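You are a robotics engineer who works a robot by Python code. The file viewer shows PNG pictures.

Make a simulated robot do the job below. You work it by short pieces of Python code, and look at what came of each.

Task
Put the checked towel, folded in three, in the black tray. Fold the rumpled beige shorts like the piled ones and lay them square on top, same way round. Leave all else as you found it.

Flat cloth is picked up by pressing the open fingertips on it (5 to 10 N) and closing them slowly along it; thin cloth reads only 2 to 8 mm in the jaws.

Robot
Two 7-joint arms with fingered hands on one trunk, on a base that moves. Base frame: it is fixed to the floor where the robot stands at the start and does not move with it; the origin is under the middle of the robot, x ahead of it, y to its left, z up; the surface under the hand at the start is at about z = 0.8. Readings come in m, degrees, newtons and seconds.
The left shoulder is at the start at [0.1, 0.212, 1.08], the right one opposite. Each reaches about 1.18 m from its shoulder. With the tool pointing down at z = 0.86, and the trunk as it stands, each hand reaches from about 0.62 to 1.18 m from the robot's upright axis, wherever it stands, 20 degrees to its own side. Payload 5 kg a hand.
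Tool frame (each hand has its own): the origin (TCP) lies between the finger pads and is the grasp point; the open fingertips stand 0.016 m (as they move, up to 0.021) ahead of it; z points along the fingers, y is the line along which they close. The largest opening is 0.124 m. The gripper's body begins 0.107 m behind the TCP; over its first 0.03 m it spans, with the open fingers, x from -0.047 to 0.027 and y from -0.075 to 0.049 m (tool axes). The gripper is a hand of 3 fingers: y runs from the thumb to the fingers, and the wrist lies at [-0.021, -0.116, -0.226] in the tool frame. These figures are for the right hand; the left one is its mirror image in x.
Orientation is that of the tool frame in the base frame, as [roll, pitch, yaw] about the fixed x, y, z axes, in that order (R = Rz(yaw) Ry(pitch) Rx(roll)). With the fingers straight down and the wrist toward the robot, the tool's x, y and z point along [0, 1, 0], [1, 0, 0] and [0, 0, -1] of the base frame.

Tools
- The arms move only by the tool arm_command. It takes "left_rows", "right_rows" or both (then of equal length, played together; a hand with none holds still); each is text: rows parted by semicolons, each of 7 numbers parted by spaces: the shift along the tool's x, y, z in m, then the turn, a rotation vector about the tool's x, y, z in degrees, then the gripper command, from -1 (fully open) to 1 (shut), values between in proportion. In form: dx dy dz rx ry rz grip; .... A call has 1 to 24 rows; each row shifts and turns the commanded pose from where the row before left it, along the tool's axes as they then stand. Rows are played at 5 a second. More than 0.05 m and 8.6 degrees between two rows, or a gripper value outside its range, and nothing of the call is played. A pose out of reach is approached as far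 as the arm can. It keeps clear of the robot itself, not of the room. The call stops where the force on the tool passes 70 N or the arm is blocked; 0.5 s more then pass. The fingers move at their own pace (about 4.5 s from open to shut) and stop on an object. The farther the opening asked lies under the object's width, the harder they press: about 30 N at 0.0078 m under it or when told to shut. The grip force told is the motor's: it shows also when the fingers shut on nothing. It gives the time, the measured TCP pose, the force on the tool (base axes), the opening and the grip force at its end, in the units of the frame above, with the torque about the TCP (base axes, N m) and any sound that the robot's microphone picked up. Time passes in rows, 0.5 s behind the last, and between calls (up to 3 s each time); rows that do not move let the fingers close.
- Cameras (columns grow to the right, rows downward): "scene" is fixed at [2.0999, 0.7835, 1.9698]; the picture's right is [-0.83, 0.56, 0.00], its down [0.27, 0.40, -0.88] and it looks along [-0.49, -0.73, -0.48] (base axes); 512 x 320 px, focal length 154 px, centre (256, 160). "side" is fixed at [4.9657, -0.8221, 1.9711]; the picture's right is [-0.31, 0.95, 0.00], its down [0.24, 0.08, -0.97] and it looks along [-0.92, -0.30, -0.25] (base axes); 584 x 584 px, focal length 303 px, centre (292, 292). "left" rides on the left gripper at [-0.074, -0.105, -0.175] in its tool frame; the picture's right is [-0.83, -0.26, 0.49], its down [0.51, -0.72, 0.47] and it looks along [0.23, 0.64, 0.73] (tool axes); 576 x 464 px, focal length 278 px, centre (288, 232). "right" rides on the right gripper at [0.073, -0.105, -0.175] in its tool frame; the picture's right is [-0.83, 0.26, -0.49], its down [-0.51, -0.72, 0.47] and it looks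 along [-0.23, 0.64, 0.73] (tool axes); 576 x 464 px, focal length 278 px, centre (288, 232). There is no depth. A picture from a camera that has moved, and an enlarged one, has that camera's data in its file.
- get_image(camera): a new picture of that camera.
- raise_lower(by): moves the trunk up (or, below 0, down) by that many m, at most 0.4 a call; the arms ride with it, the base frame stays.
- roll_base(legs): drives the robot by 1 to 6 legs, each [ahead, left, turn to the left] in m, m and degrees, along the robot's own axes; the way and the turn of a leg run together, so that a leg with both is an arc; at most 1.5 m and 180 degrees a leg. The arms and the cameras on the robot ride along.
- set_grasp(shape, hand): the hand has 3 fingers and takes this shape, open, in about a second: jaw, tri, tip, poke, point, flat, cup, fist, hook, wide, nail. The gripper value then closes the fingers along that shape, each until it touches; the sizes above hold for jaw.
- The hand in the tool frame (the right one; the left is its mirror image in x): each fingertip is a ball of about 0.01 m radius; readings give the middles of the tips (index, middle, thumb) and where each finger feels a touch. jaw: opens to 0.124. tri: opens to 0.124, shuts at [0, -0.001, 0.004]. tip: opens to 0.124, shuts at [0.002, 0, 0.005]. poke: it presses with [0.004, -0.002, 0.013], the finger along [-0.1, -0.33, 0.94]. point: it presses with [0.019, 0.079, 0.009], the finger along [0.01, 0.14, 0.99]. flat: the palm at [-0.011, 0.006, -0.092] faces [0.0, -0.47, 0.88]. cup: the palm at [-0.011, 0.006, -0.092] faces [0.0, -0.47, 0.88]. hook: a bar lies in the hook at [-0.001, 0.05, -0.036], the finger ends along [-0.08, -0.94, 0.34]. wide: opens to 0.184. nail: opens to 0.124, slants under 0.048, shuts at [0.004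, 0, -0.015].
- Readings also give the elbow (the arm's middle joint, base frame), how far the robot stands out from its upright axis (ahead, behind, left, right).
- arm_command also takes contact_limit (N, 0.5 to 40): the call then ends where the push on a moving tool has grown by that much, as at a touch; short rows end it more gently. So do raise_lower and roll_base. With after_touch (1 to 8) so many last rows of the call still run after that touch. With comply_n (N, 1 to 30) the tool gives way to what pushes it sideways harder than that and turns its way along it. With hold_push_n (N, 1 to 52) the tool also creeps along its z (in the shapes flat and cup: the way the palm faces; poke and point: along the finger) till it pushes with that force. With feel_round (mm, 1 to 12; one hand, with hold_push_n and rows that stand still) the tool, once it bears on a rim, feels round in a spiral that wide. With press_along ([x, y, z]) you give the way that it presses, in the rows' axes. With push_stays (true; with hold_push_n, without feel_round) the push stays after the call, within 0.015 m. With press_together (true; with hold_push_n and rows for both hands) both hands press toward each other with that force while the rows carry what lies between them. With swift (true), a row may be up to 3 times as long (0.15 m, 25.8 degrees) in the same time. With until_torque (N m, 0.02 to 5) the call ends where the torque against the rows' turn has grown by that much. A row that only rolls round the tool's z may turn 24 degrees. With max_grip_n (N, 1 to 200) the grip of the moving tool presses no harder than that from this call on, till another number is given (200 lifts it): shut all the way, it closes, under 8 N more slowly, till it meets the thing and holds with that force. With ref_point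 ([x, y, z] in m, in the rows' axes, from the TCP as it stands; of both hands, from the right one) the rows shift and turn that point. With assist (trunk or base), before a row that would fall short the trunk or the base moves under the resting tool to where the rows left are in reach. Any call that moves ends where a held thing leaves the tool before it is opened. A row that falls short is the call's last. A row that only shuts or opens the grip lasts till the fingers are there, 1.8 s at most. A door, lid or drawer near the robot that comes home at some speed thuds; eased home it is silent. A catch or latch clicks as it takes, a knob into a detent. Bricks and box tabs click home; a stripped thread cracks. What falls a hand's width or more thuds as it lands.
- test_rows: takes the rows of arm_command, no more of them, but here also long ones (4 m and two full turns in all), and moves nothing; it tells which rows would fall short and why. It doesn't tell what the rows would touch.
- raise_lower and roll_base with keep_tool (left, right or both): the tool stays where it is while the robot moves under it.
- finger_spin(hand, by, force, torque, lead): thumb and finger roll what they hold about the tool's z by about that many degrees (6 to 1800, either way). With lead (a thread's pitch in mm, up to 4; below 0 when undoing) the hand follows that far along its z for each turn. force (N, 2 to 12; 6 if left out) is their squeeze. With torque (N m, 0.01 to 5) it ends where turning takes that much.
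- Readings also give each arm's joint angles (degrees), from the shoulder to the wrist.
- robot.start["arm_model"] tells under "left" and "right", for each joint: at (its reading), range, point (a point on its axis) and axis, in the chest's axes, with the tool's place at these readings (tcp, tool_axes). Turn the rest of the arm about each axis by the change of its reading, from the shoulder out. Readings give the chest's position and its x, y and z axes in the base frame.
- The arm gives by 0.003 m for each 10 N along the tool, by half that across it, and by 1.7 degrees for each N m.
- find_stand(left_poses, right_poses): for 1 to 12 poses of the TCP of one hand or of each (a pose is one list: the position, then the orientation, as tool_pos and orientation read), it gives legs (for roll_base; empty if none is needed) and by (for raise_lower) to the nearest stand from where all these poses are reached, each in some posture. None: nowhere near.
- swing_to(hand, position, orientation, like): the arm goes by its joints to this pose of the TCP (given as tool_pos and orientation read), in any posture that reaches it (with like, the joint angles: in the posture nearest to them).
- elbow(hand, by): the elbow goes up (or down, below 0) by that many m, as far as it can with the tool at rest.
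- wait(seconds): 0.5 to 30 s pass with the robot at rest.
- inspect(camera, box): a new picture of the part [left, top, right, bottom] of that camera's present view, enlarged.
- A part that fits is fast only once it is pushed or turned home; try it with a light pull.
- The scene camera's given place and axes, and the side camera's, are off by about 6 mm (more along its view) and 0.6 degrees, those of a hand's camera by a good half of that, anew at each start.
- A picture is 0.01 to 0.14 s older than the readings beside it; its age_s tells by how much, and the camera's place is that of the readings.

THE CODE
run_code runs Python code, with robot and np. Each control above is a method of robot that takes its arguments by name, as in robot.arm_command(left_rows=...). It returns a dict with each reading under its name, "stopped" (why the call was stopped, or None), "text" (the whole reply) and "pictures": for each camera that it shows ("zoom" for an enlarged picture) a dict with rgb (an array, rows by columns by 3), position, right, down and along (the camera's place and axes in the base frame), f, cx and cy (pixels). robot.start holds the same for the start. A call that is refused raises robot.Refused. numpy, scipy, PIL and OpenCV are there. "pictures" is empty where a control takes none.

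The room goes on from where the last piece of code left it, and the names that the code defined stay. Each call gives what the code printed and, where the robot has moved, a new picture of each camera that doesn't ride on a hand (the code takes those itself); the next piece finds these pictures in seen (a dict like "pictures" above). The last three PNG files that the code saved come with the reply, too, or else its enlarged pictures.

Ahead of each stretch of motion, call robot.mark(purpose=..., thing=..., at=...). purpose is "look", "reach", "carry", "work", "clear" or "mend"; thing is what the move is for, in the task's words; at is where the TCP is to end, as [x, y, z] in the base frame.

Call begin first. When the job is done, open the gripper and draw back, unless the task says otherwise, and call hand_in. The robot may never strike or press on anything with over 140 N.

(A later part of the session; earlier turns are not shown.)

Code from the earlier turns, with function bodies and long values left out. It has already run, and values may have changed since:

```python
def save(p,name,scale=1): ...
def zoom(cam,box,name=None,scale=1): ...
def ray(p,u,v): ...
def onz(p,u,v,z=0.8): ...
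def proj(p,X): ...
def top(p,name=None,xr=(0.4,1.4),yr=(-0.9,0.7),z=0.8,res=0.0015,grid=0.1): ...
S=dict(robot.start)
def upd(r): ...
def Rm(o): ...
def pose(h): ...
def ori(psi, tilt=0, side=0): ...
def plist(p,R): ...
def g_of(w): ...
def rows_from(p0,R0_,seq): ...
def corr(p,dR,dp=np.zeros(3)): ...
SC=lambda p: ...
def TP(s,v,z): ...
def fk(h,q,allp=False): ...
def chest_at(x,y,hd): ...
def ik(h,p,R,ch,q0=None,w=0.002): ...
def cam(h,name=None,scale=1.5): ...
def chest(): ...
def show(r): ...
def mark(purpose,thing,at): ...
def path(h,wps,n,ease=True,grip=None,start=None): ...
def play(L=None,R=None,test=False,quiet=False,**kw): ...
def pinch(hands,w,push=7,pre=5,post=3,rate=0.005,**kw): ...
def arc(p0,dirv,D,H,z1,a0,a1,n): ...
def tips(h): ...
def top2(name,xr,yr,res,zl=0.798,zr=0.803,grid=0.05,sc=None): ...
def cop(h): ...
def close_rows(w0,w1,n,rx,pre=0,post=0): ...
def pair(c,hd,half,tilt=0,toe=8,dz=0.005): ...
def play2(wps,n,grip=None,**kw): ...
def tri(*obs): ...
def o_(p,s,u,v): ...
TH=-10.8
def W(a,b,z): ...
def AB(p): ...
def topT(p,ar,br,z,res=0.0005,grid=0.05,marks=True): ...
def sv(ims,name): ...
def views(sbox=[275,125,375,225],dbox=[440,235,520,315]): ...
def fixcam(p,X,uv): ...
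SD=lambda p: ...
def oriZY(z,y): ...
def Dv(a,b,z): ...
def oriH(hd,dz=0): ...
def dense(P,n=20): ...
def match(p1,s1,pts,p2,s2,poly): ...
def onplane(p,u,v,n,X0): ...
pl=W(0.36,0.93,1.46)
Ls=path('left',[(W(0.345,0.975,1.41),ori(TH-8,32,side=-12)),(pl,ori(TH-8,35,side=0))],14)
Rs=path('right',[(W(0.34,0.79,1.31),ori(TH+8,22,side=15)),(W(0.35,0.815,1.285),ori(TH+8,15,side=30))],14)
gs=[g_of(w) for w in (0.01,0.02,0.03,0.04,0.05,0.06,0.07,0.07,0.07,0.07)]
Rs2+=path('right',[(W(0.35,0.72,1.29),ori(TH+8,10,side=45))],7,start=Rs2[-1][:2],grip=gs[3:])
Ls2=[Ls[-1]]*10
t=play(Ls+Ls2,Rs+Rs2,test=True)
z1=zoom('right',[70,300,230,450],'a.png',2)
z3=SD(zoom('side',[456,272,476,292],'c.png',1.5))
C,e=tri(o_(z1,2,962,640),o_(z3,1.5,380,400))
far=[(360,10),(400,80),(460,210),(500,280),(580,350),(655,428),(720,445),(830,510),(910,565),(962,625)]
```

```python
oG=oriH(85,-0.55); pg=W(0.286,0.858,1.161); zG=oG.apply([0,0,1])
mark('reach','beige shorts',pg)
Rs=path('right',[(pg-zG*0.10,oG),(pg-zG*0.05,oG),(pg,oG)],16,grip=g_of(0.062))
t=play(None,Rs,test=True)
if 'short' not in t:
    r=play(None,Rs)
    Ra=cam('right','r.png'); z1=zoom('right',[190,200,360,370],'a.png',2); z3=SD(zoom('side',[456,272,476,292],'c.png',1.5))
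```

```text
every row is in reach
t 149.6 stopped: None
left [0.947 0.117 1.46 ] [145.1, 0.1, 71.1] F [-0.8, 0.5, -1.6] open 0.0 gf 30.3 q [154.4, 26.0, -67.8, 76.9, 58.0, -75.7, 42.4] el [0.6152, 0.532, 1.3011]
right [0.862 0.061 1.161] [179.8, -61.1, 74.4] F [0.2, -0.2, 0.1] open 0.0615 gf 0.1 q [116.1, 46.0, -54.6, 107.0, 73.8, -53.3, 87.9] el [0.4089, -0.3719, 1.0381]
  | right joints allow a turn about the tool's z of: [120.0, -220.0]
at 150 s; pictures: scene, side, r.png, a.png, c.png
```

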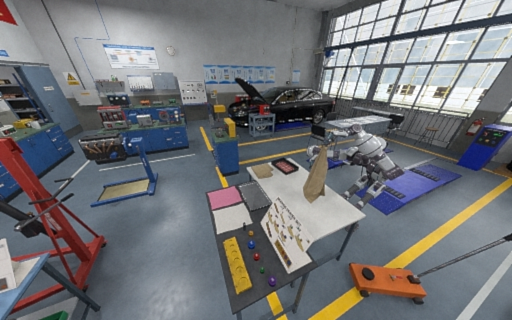

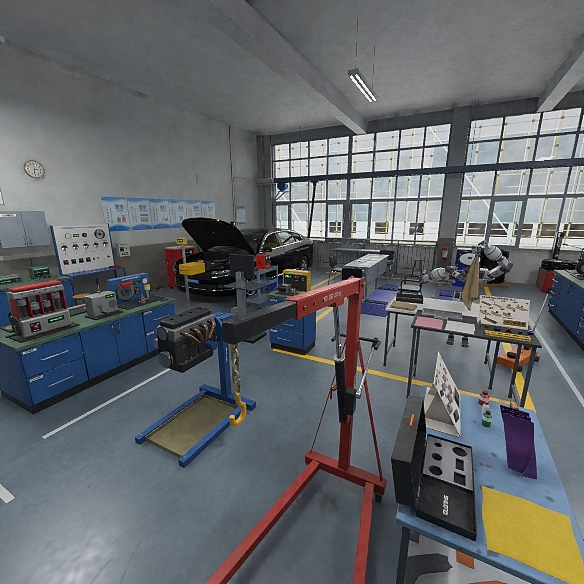

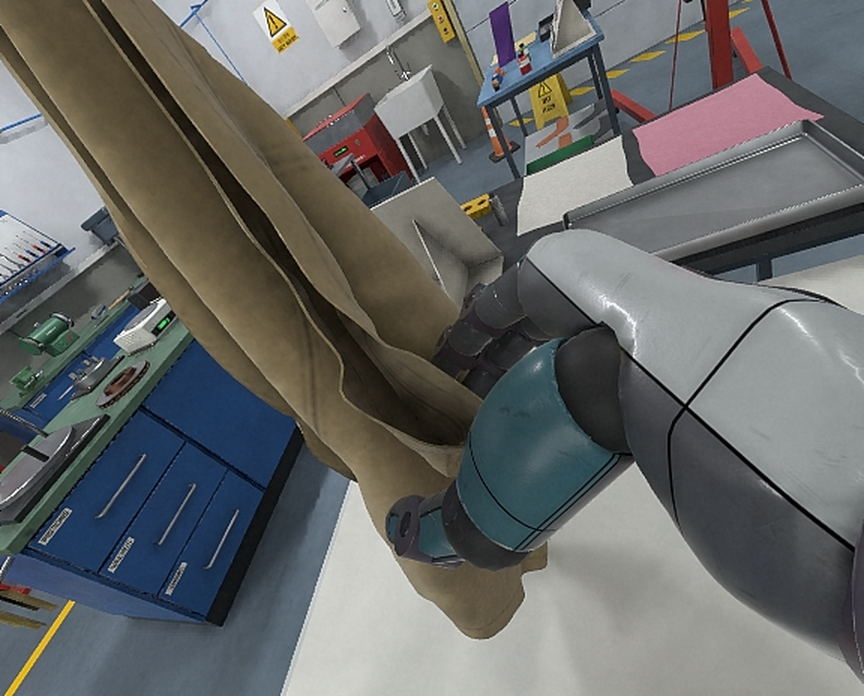

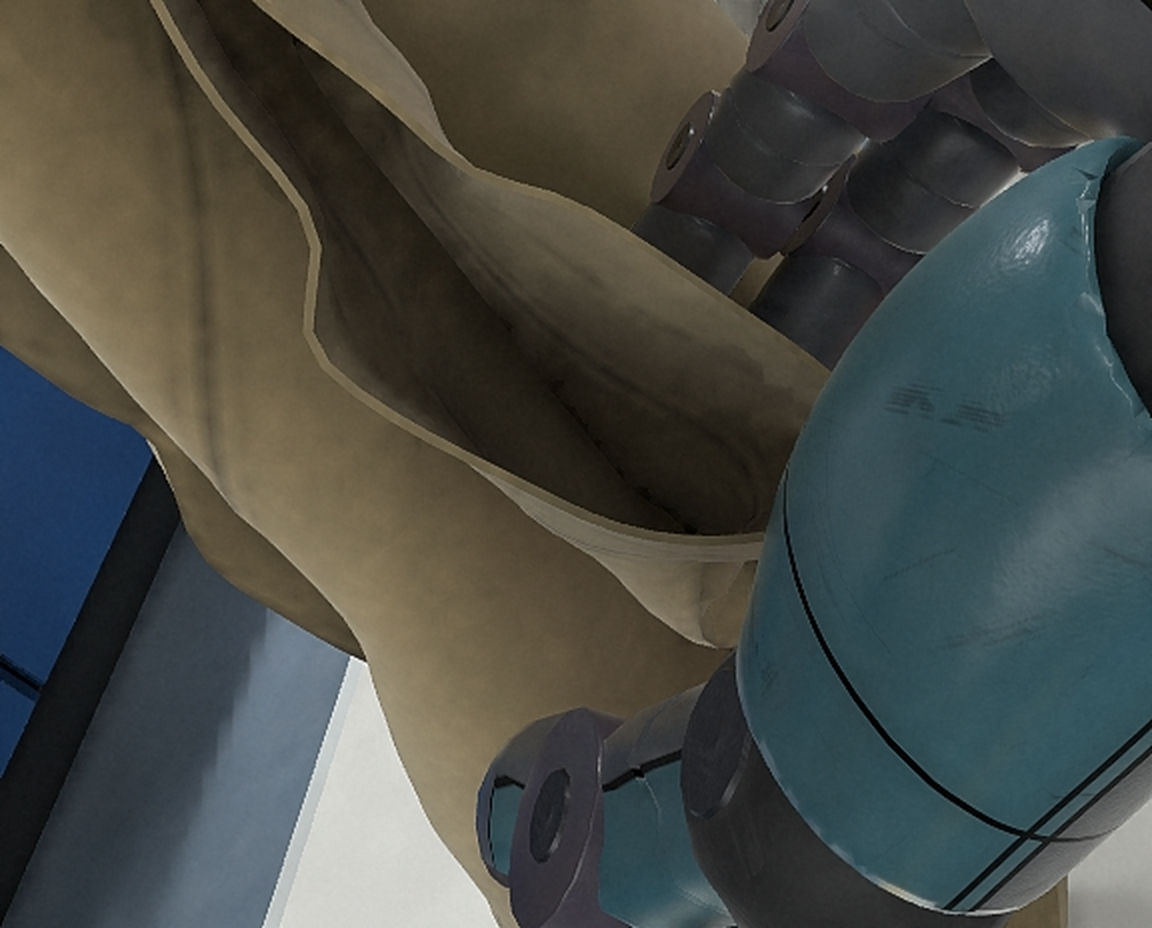

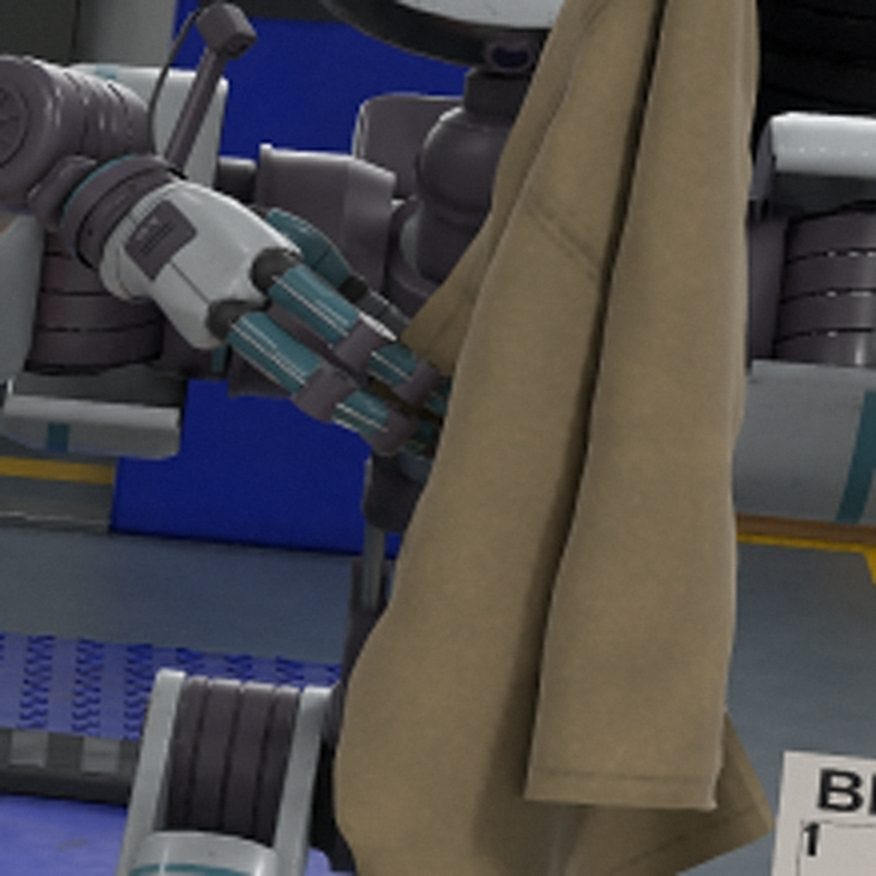

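```python
p0,R0_=pose('right')
Rs=path('right',[(p0+Dv(0.004,0,0.002)+zG*0.003,R0_)],11,grip=1); Rs+=[Rs[-1]]*3
mark('work','beige shorts',Rs[-1][0])
r=play(None,Rs)
print(S['right_fingertips'])
z1=zoom('right',[190,200,360,370],'a.png',2)
```

```text
t 156.2 stopped: None
left [0.947 0.117 1.46 ] [145.1, 0.2, 71.0] F [-1.1, 0.4, -1.7] open 0.0 gf 29.9 q [154.4, 26.0, -67.8, 76.9, 58.0, -75.7, 42.4] el [0.6152, 0.532, 1.3011]
right [0.866 0.062 1.161] [179.8, -61.1, 74.3] F [0.1, -0.3, 0.0] open 0.0 gf 29.9 q [116.1, 45.5, -54.6, 106.4, 73.7, -53.4, 87.7] el [0.4118, -0.3699, 1.037]
  | left_mean force: [-0.86, 0.53, -1.76]
  | right_mean force: [0.12, -0.32, -0.01]
  | right joints allow a turn about the tool's z of: [120.0, -220.0]
[[0.0092, 0.0051, 0.0054], [-0.0151, 0.0016, 0.0039], [-0.0001, -0.012, 0.0036]]
at 156 s; pictures: scene, side, a.png
```

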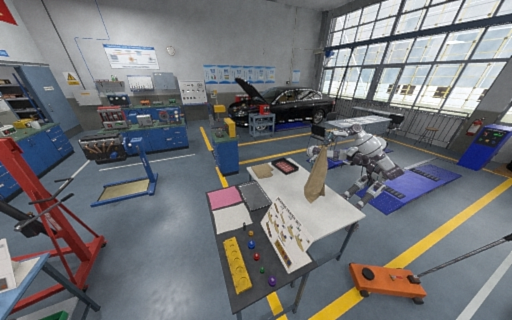

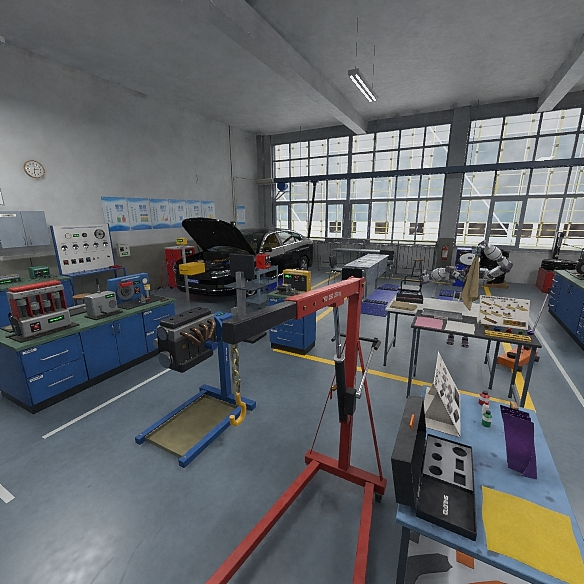

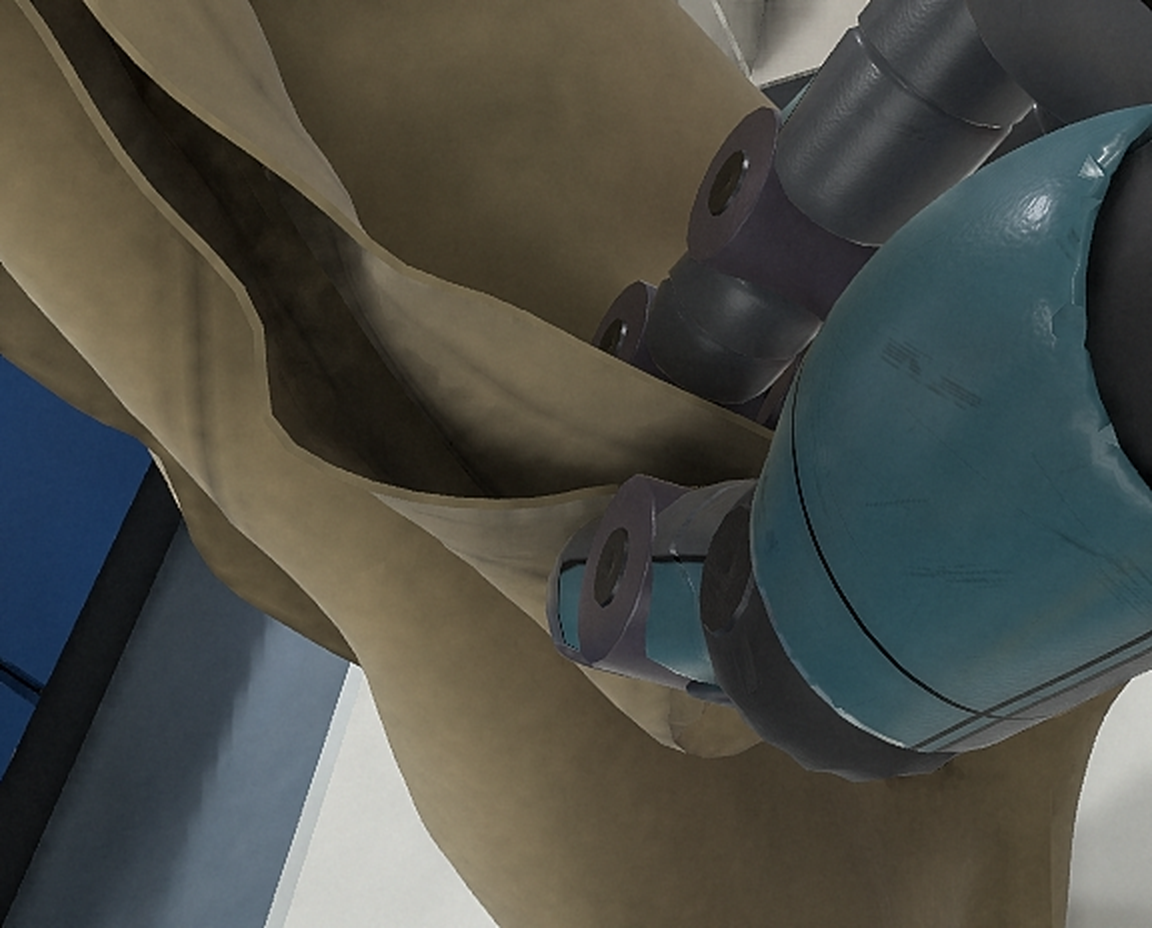

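```python
print(np.linalg.norm(pose('left')[0]-pose('right')[0]))
pl=W(0.40,1.035,1.36); pr=W(0.40,0.708,1.36)
oL=ori(TH-3,28,side=-5); oR=ori(TH+3,28,side=5)
mark('work','beige shorts',pr)
Ls=path('left',[(W(0.38,0.995,1.42),ori(TH-6,32,side=-2)),(pl,oL)],20)
Rs=path('right',[(W(0.345,0.755,1.24),ori(TH+3,14,side=35)),(pr,oR)],20)
print([round(float(np.linalg.norm(a[0]-b[0])),3) for a,b in zip(Ls,Rs)])
t=play(Ls,Rs,test=True)
if 'short' not in t:
    r=play(Ls,Rs)
    La=cam('left','l.png'); zA,zB=views()
```

```text
0.3144402327947236
[0.312, 0.309, 0.306, 0.304, 0.302, 0.301, 0.301, 0.301, 0.301, 0.302, 0.303, 0.304, 0.307, 0.309, 0.313, 0.316, 0.319, 0.322, 0.325, 0.327]
every row is in reach
t 160.6 stopped: None
left [1.006 0.213 1.362] [151.4, 4.7, 76.1] F [-1.4, -2.6, -0.4] open 0.0 gf 30.3 q [146.8, 34.5, -67.2, 79.9, 59.0, -75.2, 43.5] el [0.623, 0.596, 1.236]
right [ 0.945 -0.109  1.36 ] [152.1, -5.0, 82.3] F [0.8, 2.8, -1.4] open 0.0 gf 30.2 q [145.9, 36.3, -65.5, 79.6, 59.8, -75.6, 41.3] el [0.447, -0.3109, 1.228]
  | left joints allow a turn about the tool's z of: [100.0, -120.0]
  | right joints allow a turn about the tool's z of: [120.0, -100.0]
at 162 s; pictures: scene, side, l.png, z.png, s.png
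```

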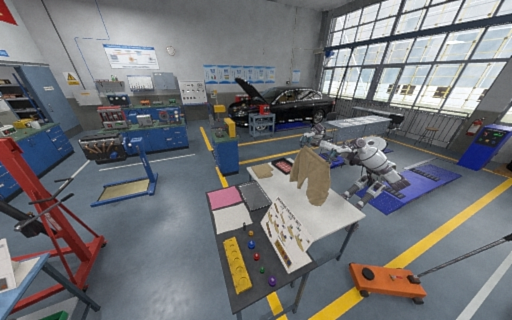

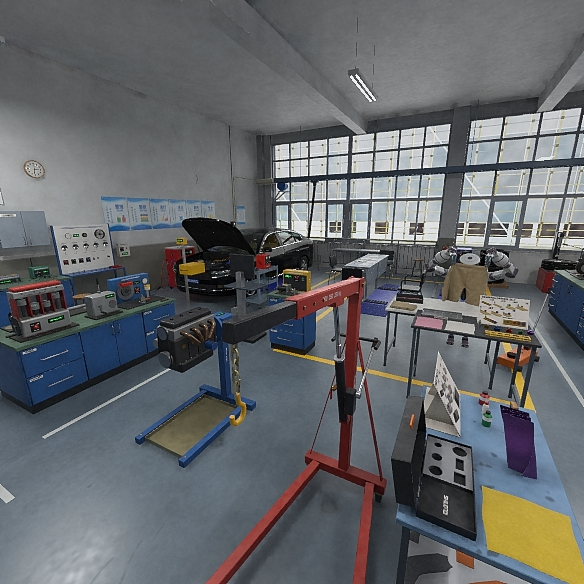

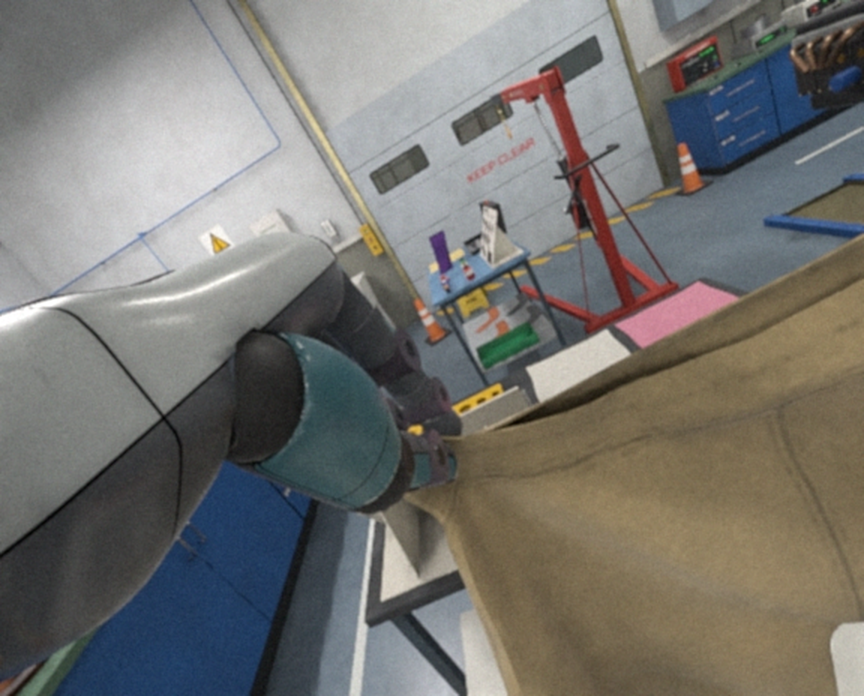

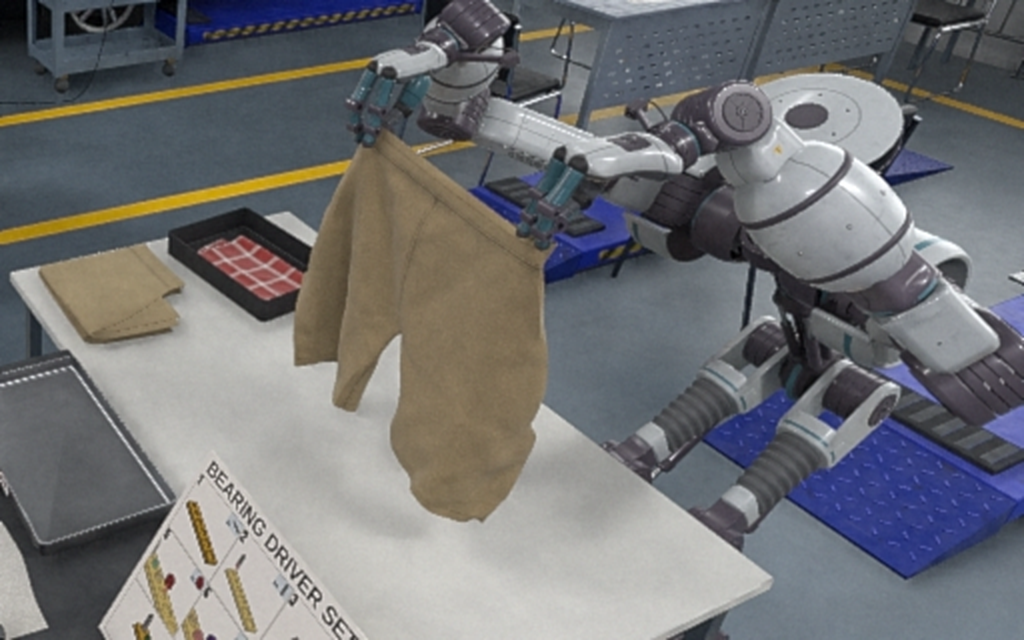

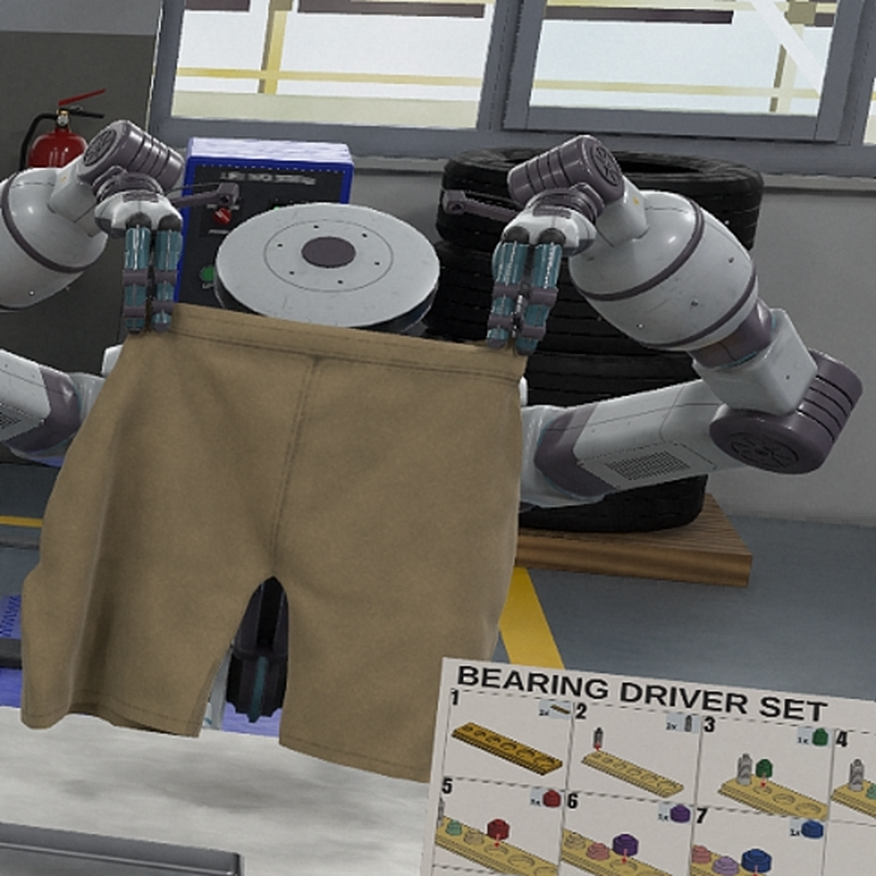

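```python
Ra=cam('right','r.png'); z2=SC(zoom('scene',[285,165,345,212],'b.png',2.4)); z3=SD(zoom('side',[438,258,494,314],'c.png',1.8))
```

```text
at 165 s; pictures: r.png, b.png, c.png
```

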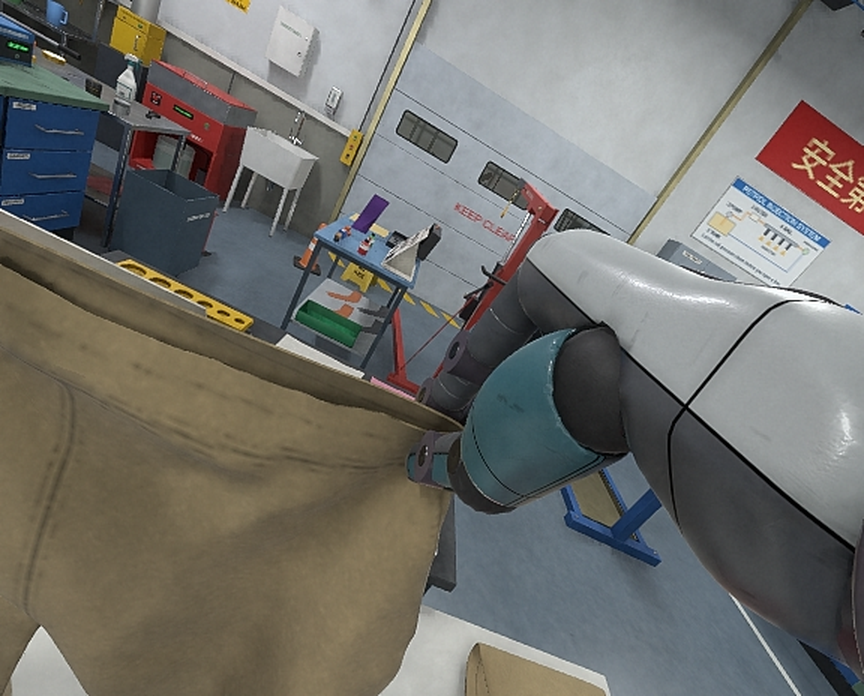

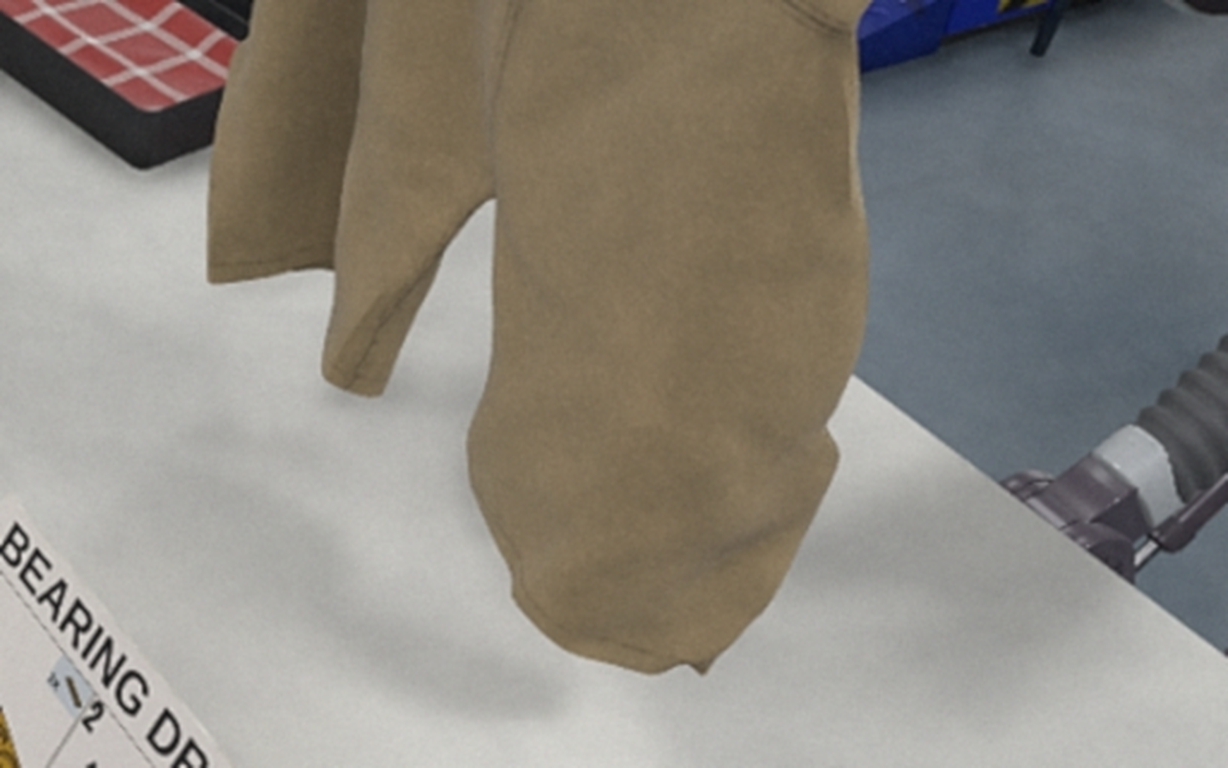

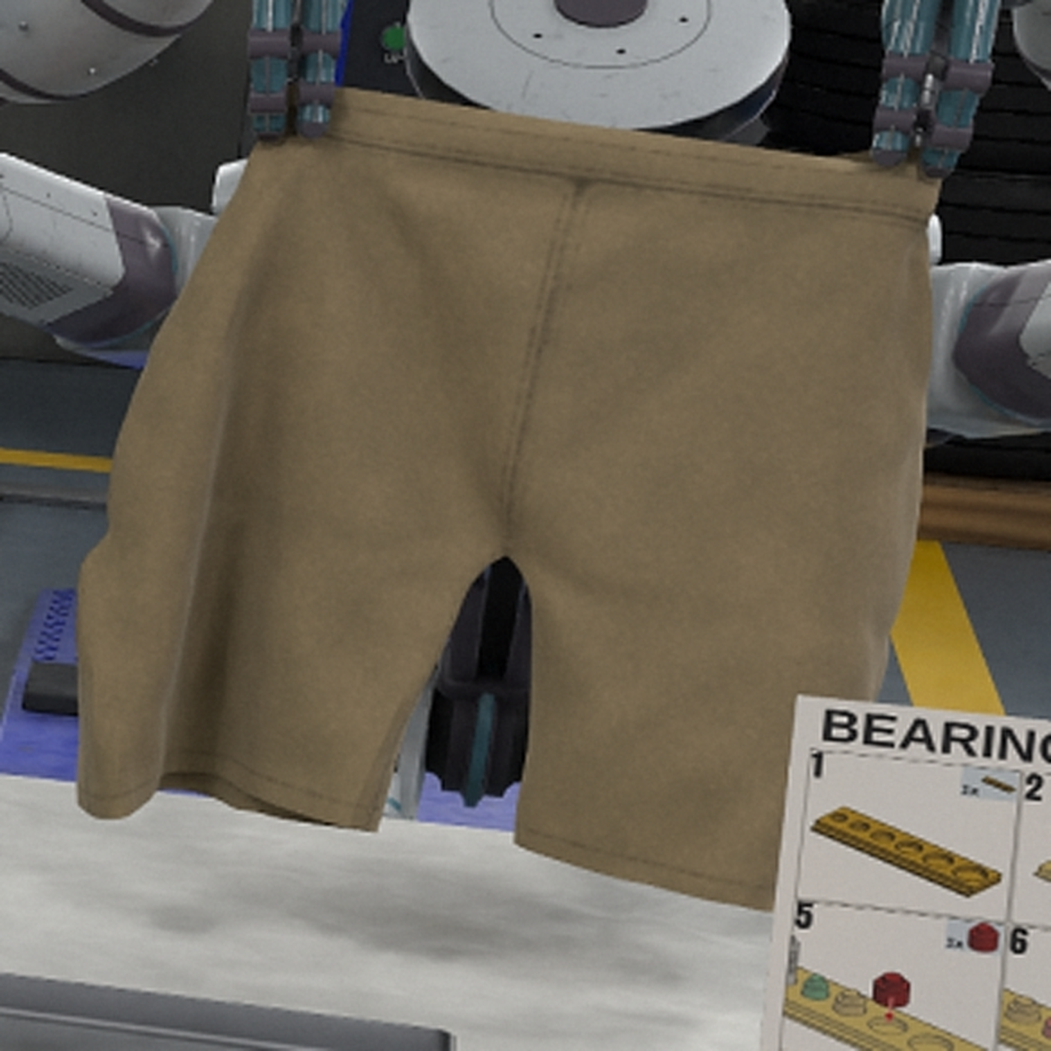

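```python
RB=AB(list(S['robot x, y, heading'][:2])+[0]); print(RB)
def RF(x,y,z): return W(RB[0]+x,RB[1]+y,z)
def trial(Lw,Rw):
    L=[(p,R,1) for p,R in Lw]; R=[(p,R,1) for p,R in Rw]
    return play(L,R,test=True)
def flip(xn,xf,yc,hn,hf,rn=0.165,rf=0.265,angs=(0,30,60,90,120,150,180),near='right'):
    N=[];F=[]
    for a in angs:
        c,s=np.cos(np.radians(a)),np.sin(np.radians(a))
        N.append((RF(xn,yc-rn*c,0.83+rn*0.8*s),hn(a))); F.append((RF(xf,yc-rf*c,0.82+rf*0.8*s),hf(a)))
    return N,F
for yc in(0.03,0.08,0.13):
  for hl in(-20,-45):
    N,F=flip(0.63,1.03,yc,lambda a:ori(TH+20,10),lambda a:ori(TH+hl,0))
    print('yc',yc,'hl',hl)
    trial([(RF(0.7,0.3,1.0),ori(TH-10,10)),(RF(1.0,0.1,0.95),ori(TH+hl,0))]+F,[(RF(0.63,yc-0.165,0.9),ori(TH+20,10)),N[0]]+N)
```

```text
[-0.533  0.882  0.   ]
yc 0.03 hl -20
every row is in reach
yc 0.03 hl -45
left hand would fall short: row 3 (row 3: the arm is stretched; short by 0.012 m and 0.0 degrees; another posture of the arm reaches the last pose; with assist the robot looks for a place from which the rows are in reach)
yc 0.08 hl -20
every row is in reach
yc 0.08 hl -45
every row is in reach
yc 0.13 hl -20
every row is in reach
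yc 0.13 hl -45
every row is in reach
at 165 s; pictures: scene, side
```

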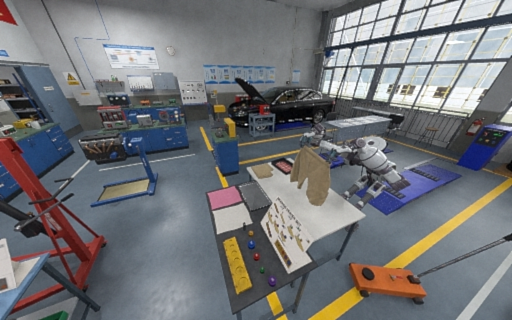

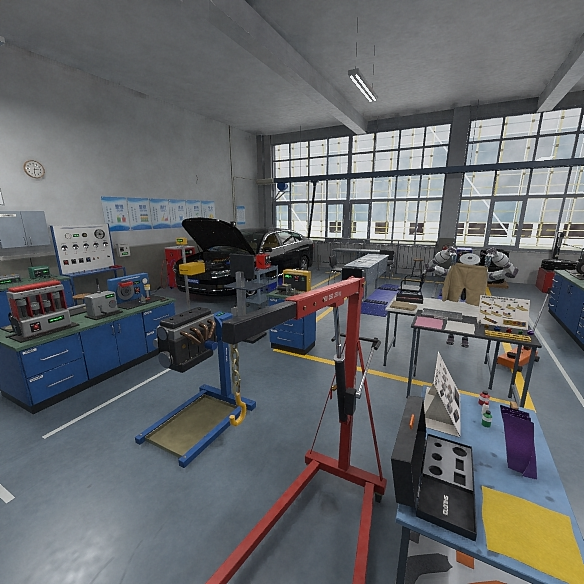

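```python
def pairT(a,b,z,half,tilt,toe=3,side=5,hd=0,dz=0.0):
    c=W(a,b,z); v=np.array([-np.sin(np.radians(TH+hd)),np.cos(np.radians(TH+hd)),0])
    return (c+v*half-[0,0,dz/2],ori(TH+hd-toe,tilt,side=-side)),(c-v*half+[0,0,dz/2],ori(TH+hd+toe,tilt,side=side))
hs=0.162
mark('carry','beige shorts',W(0.10,0.80,0.845))
r=play2([pairT(0.53,0.96,1.35,hs,38),pairT(0.615,1.0,1.30,hs,46),pairT(0.60,1.0,1.255,hs,46),pairT(0.52,0.993,1.195,hs,42)],22)
if r: z2=SC(zoom('scene',[285,165,355,225],'b.png',2.4)); Ra=cam('right','r.png')
```

```text
every row is in reach
t 169.9 stopped: None
left [1.145 0.308 1.194] [138.2, 5.2, 76.6] F [-1.0, -0.7, -0.4] open 0.0 gf 30.0 q [128.6, 44.2, -67.8, 80.8, 41.4, -47.1, 47.7] el [0.6178, 0.6637, 1.107]
right [ 1.085 -0.009  1.196] [137.8, -5.2, 82.0] F [0.3, 0.9, -1.4] open 0.0 gf 30.1 q [131.7, 27.9, -73.0, 80.2, 29.0, -57.7, 63.2] el [0.517, -0.2599, 1.131]
  | left joints allow a turn about the tool's z of: [110.0, -140.0]
  | right joints allow a turn about the tool's z of: [120.0, -120.0]
at 171 s; pictures: scene, side, b.png, r.png
```

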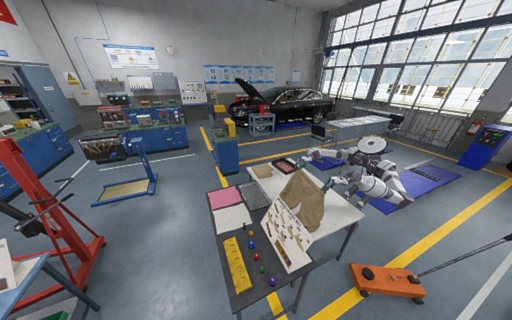

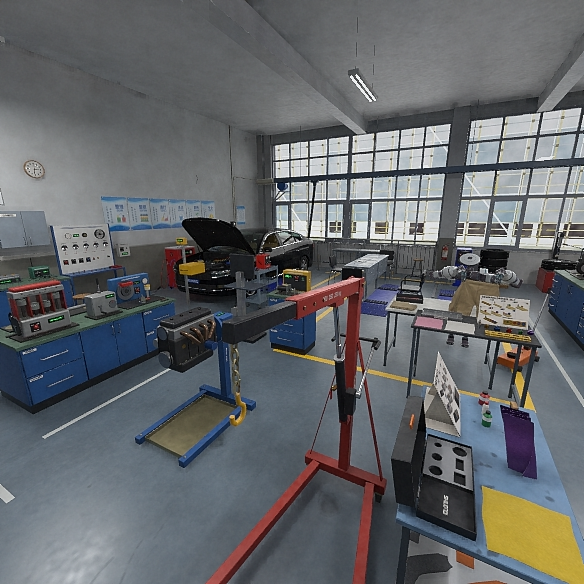

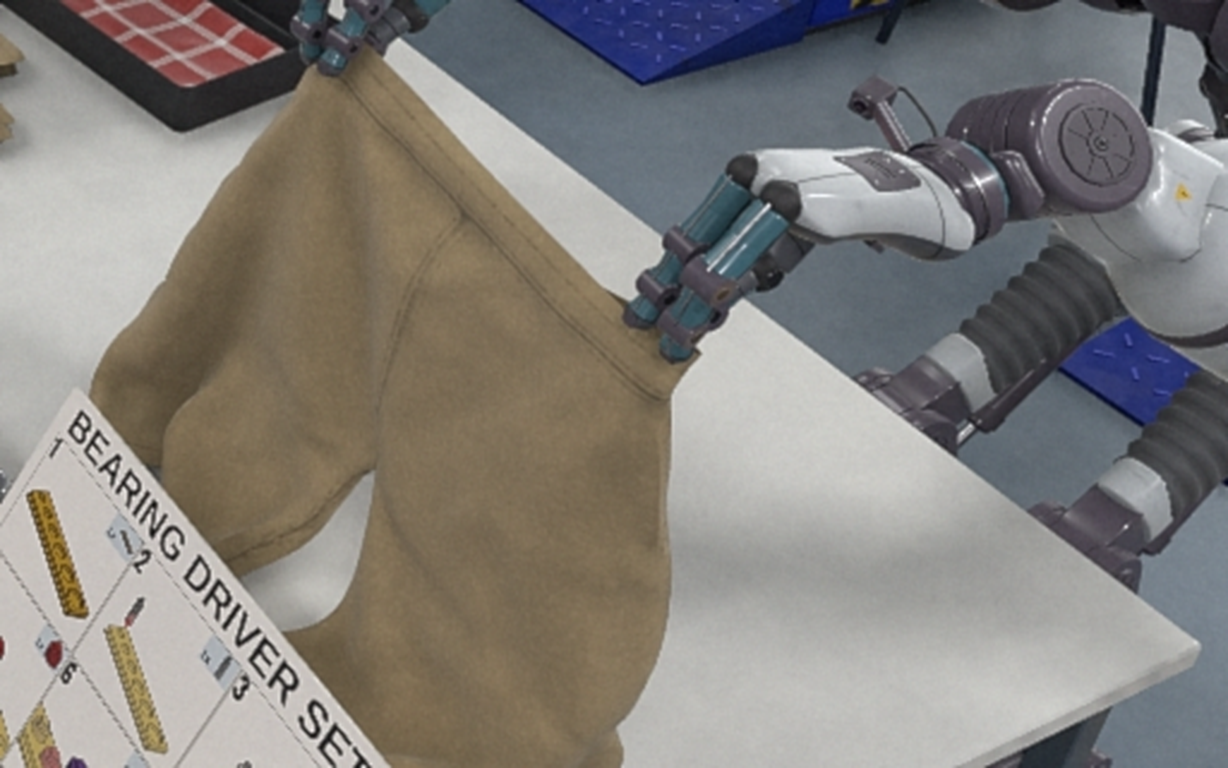

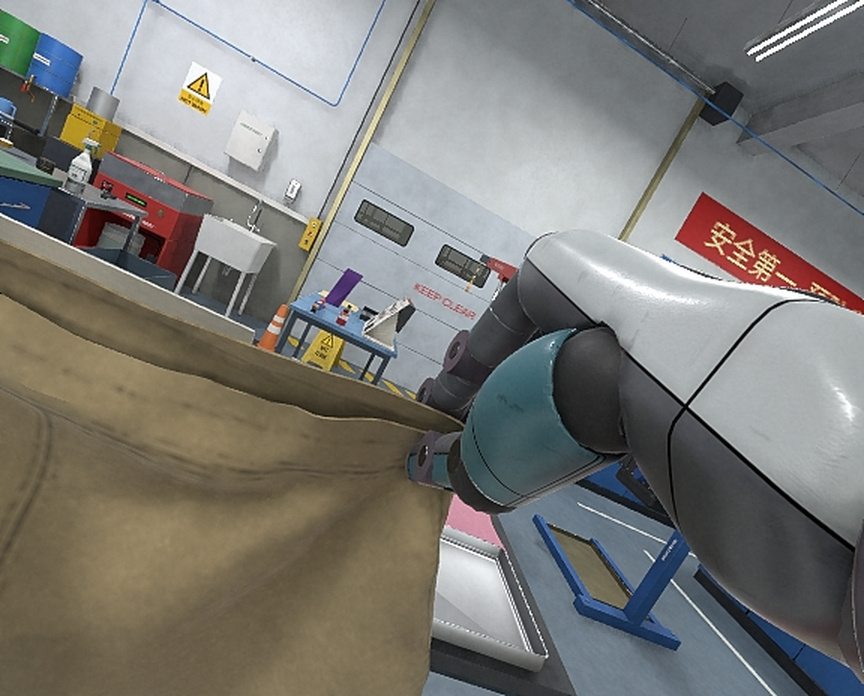

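```python
r=play2([pairT(0.36,0.98,1.07,hs,33),pairT(0.21,0.967,0.935,hs,22),pairT(0.10,0.96,0.842,hs,14,dz=0.004)],22)
if r:
    z2=SC(zoom('scene',[280,165,365,228],'b.png',2.4)); Ra=cam('right','r.png'); La=cam('left','l.png')
```

```text
every row is in reach
t 176.1 stopped: None
left [0.726 0.356 0.842] [165.9, 4.8, 76.1] F [-0.8, -2.4, 0.6] open 0.0 gf 30.3 q [104.8, 76.4, -75.3, 141.3, 35.6, -64.9, 74.2] el [0.4241, 0.8498, 1.0361]
right [0.667 0.034 0.844] [165.7, -5.0, 82.3] F [1.3, 2.8, -0.7] open 0.0 gf 29.7 q [110.4, 53.1, -81.2, 141.2, 30.2, -85.2, 86.4] el [0.3559, -0.4009, 1.0001]
  | left joints allow a turn about the tool's z of: [240.0, -90.0]
  | right joints allow a turn about the tool's z of: [80.0, -260.0]
at 176 s; pictures: scene, side, b.png, r.png, l.png
```

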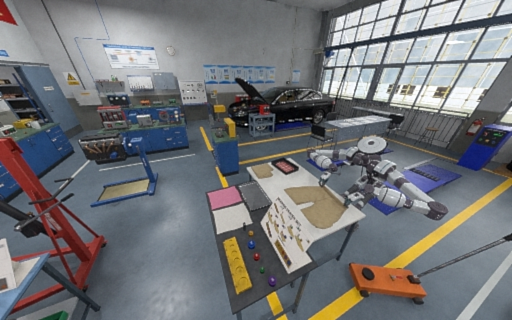

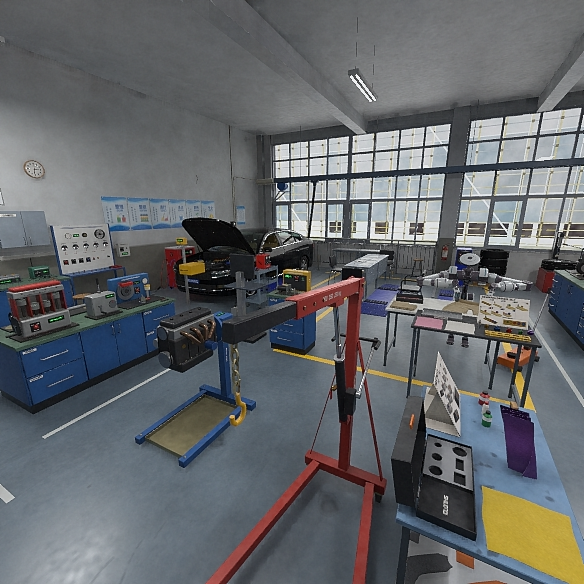

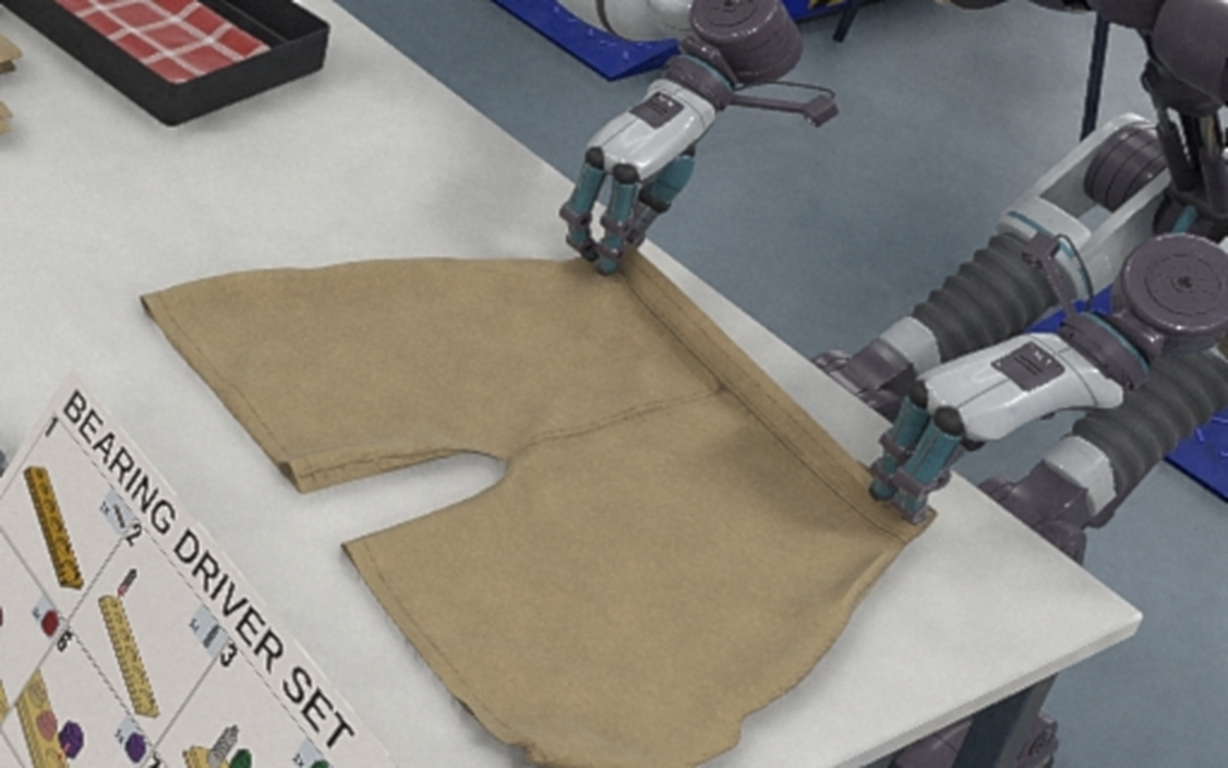

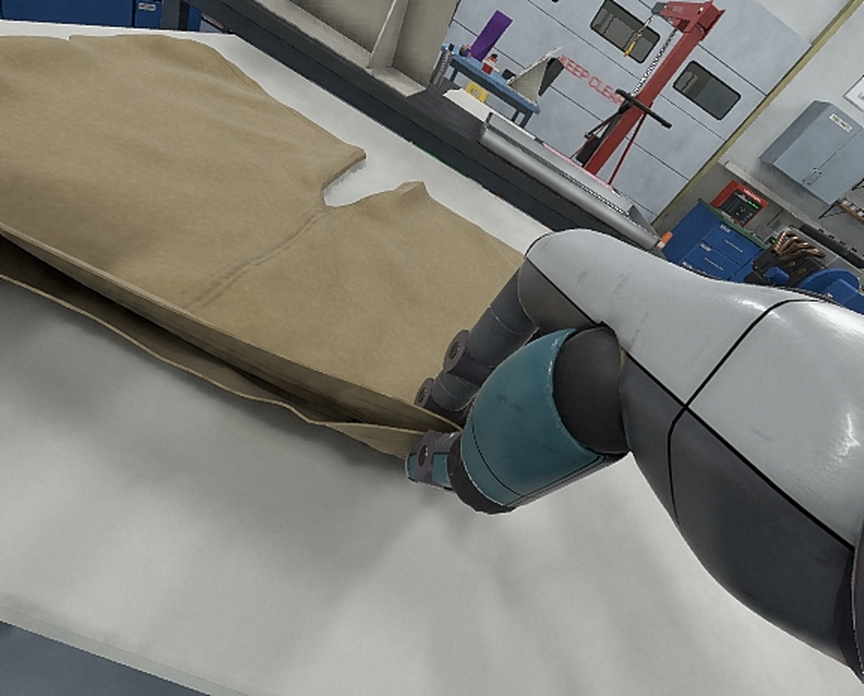

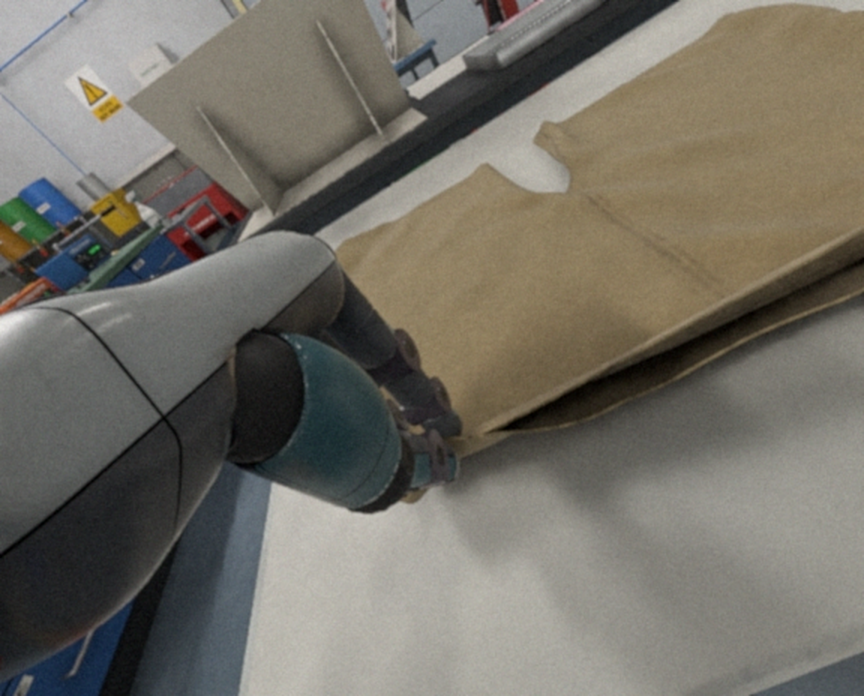

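```python
z2=SC(zoom('scene',[278,175,366,240]))
sv([topT(z2,(0.0,0.68),(0.58,1.32),0.808,res=0.0008)],'cmp.png')
z4=SC(zoom('scene',[303,212,339,236],'b.png',2.2)); z5=zoom('right',[0,0,170,110],'a.png',2)
```

```text
at 176 s; pictures: cmp.png, b.png, a.png
```

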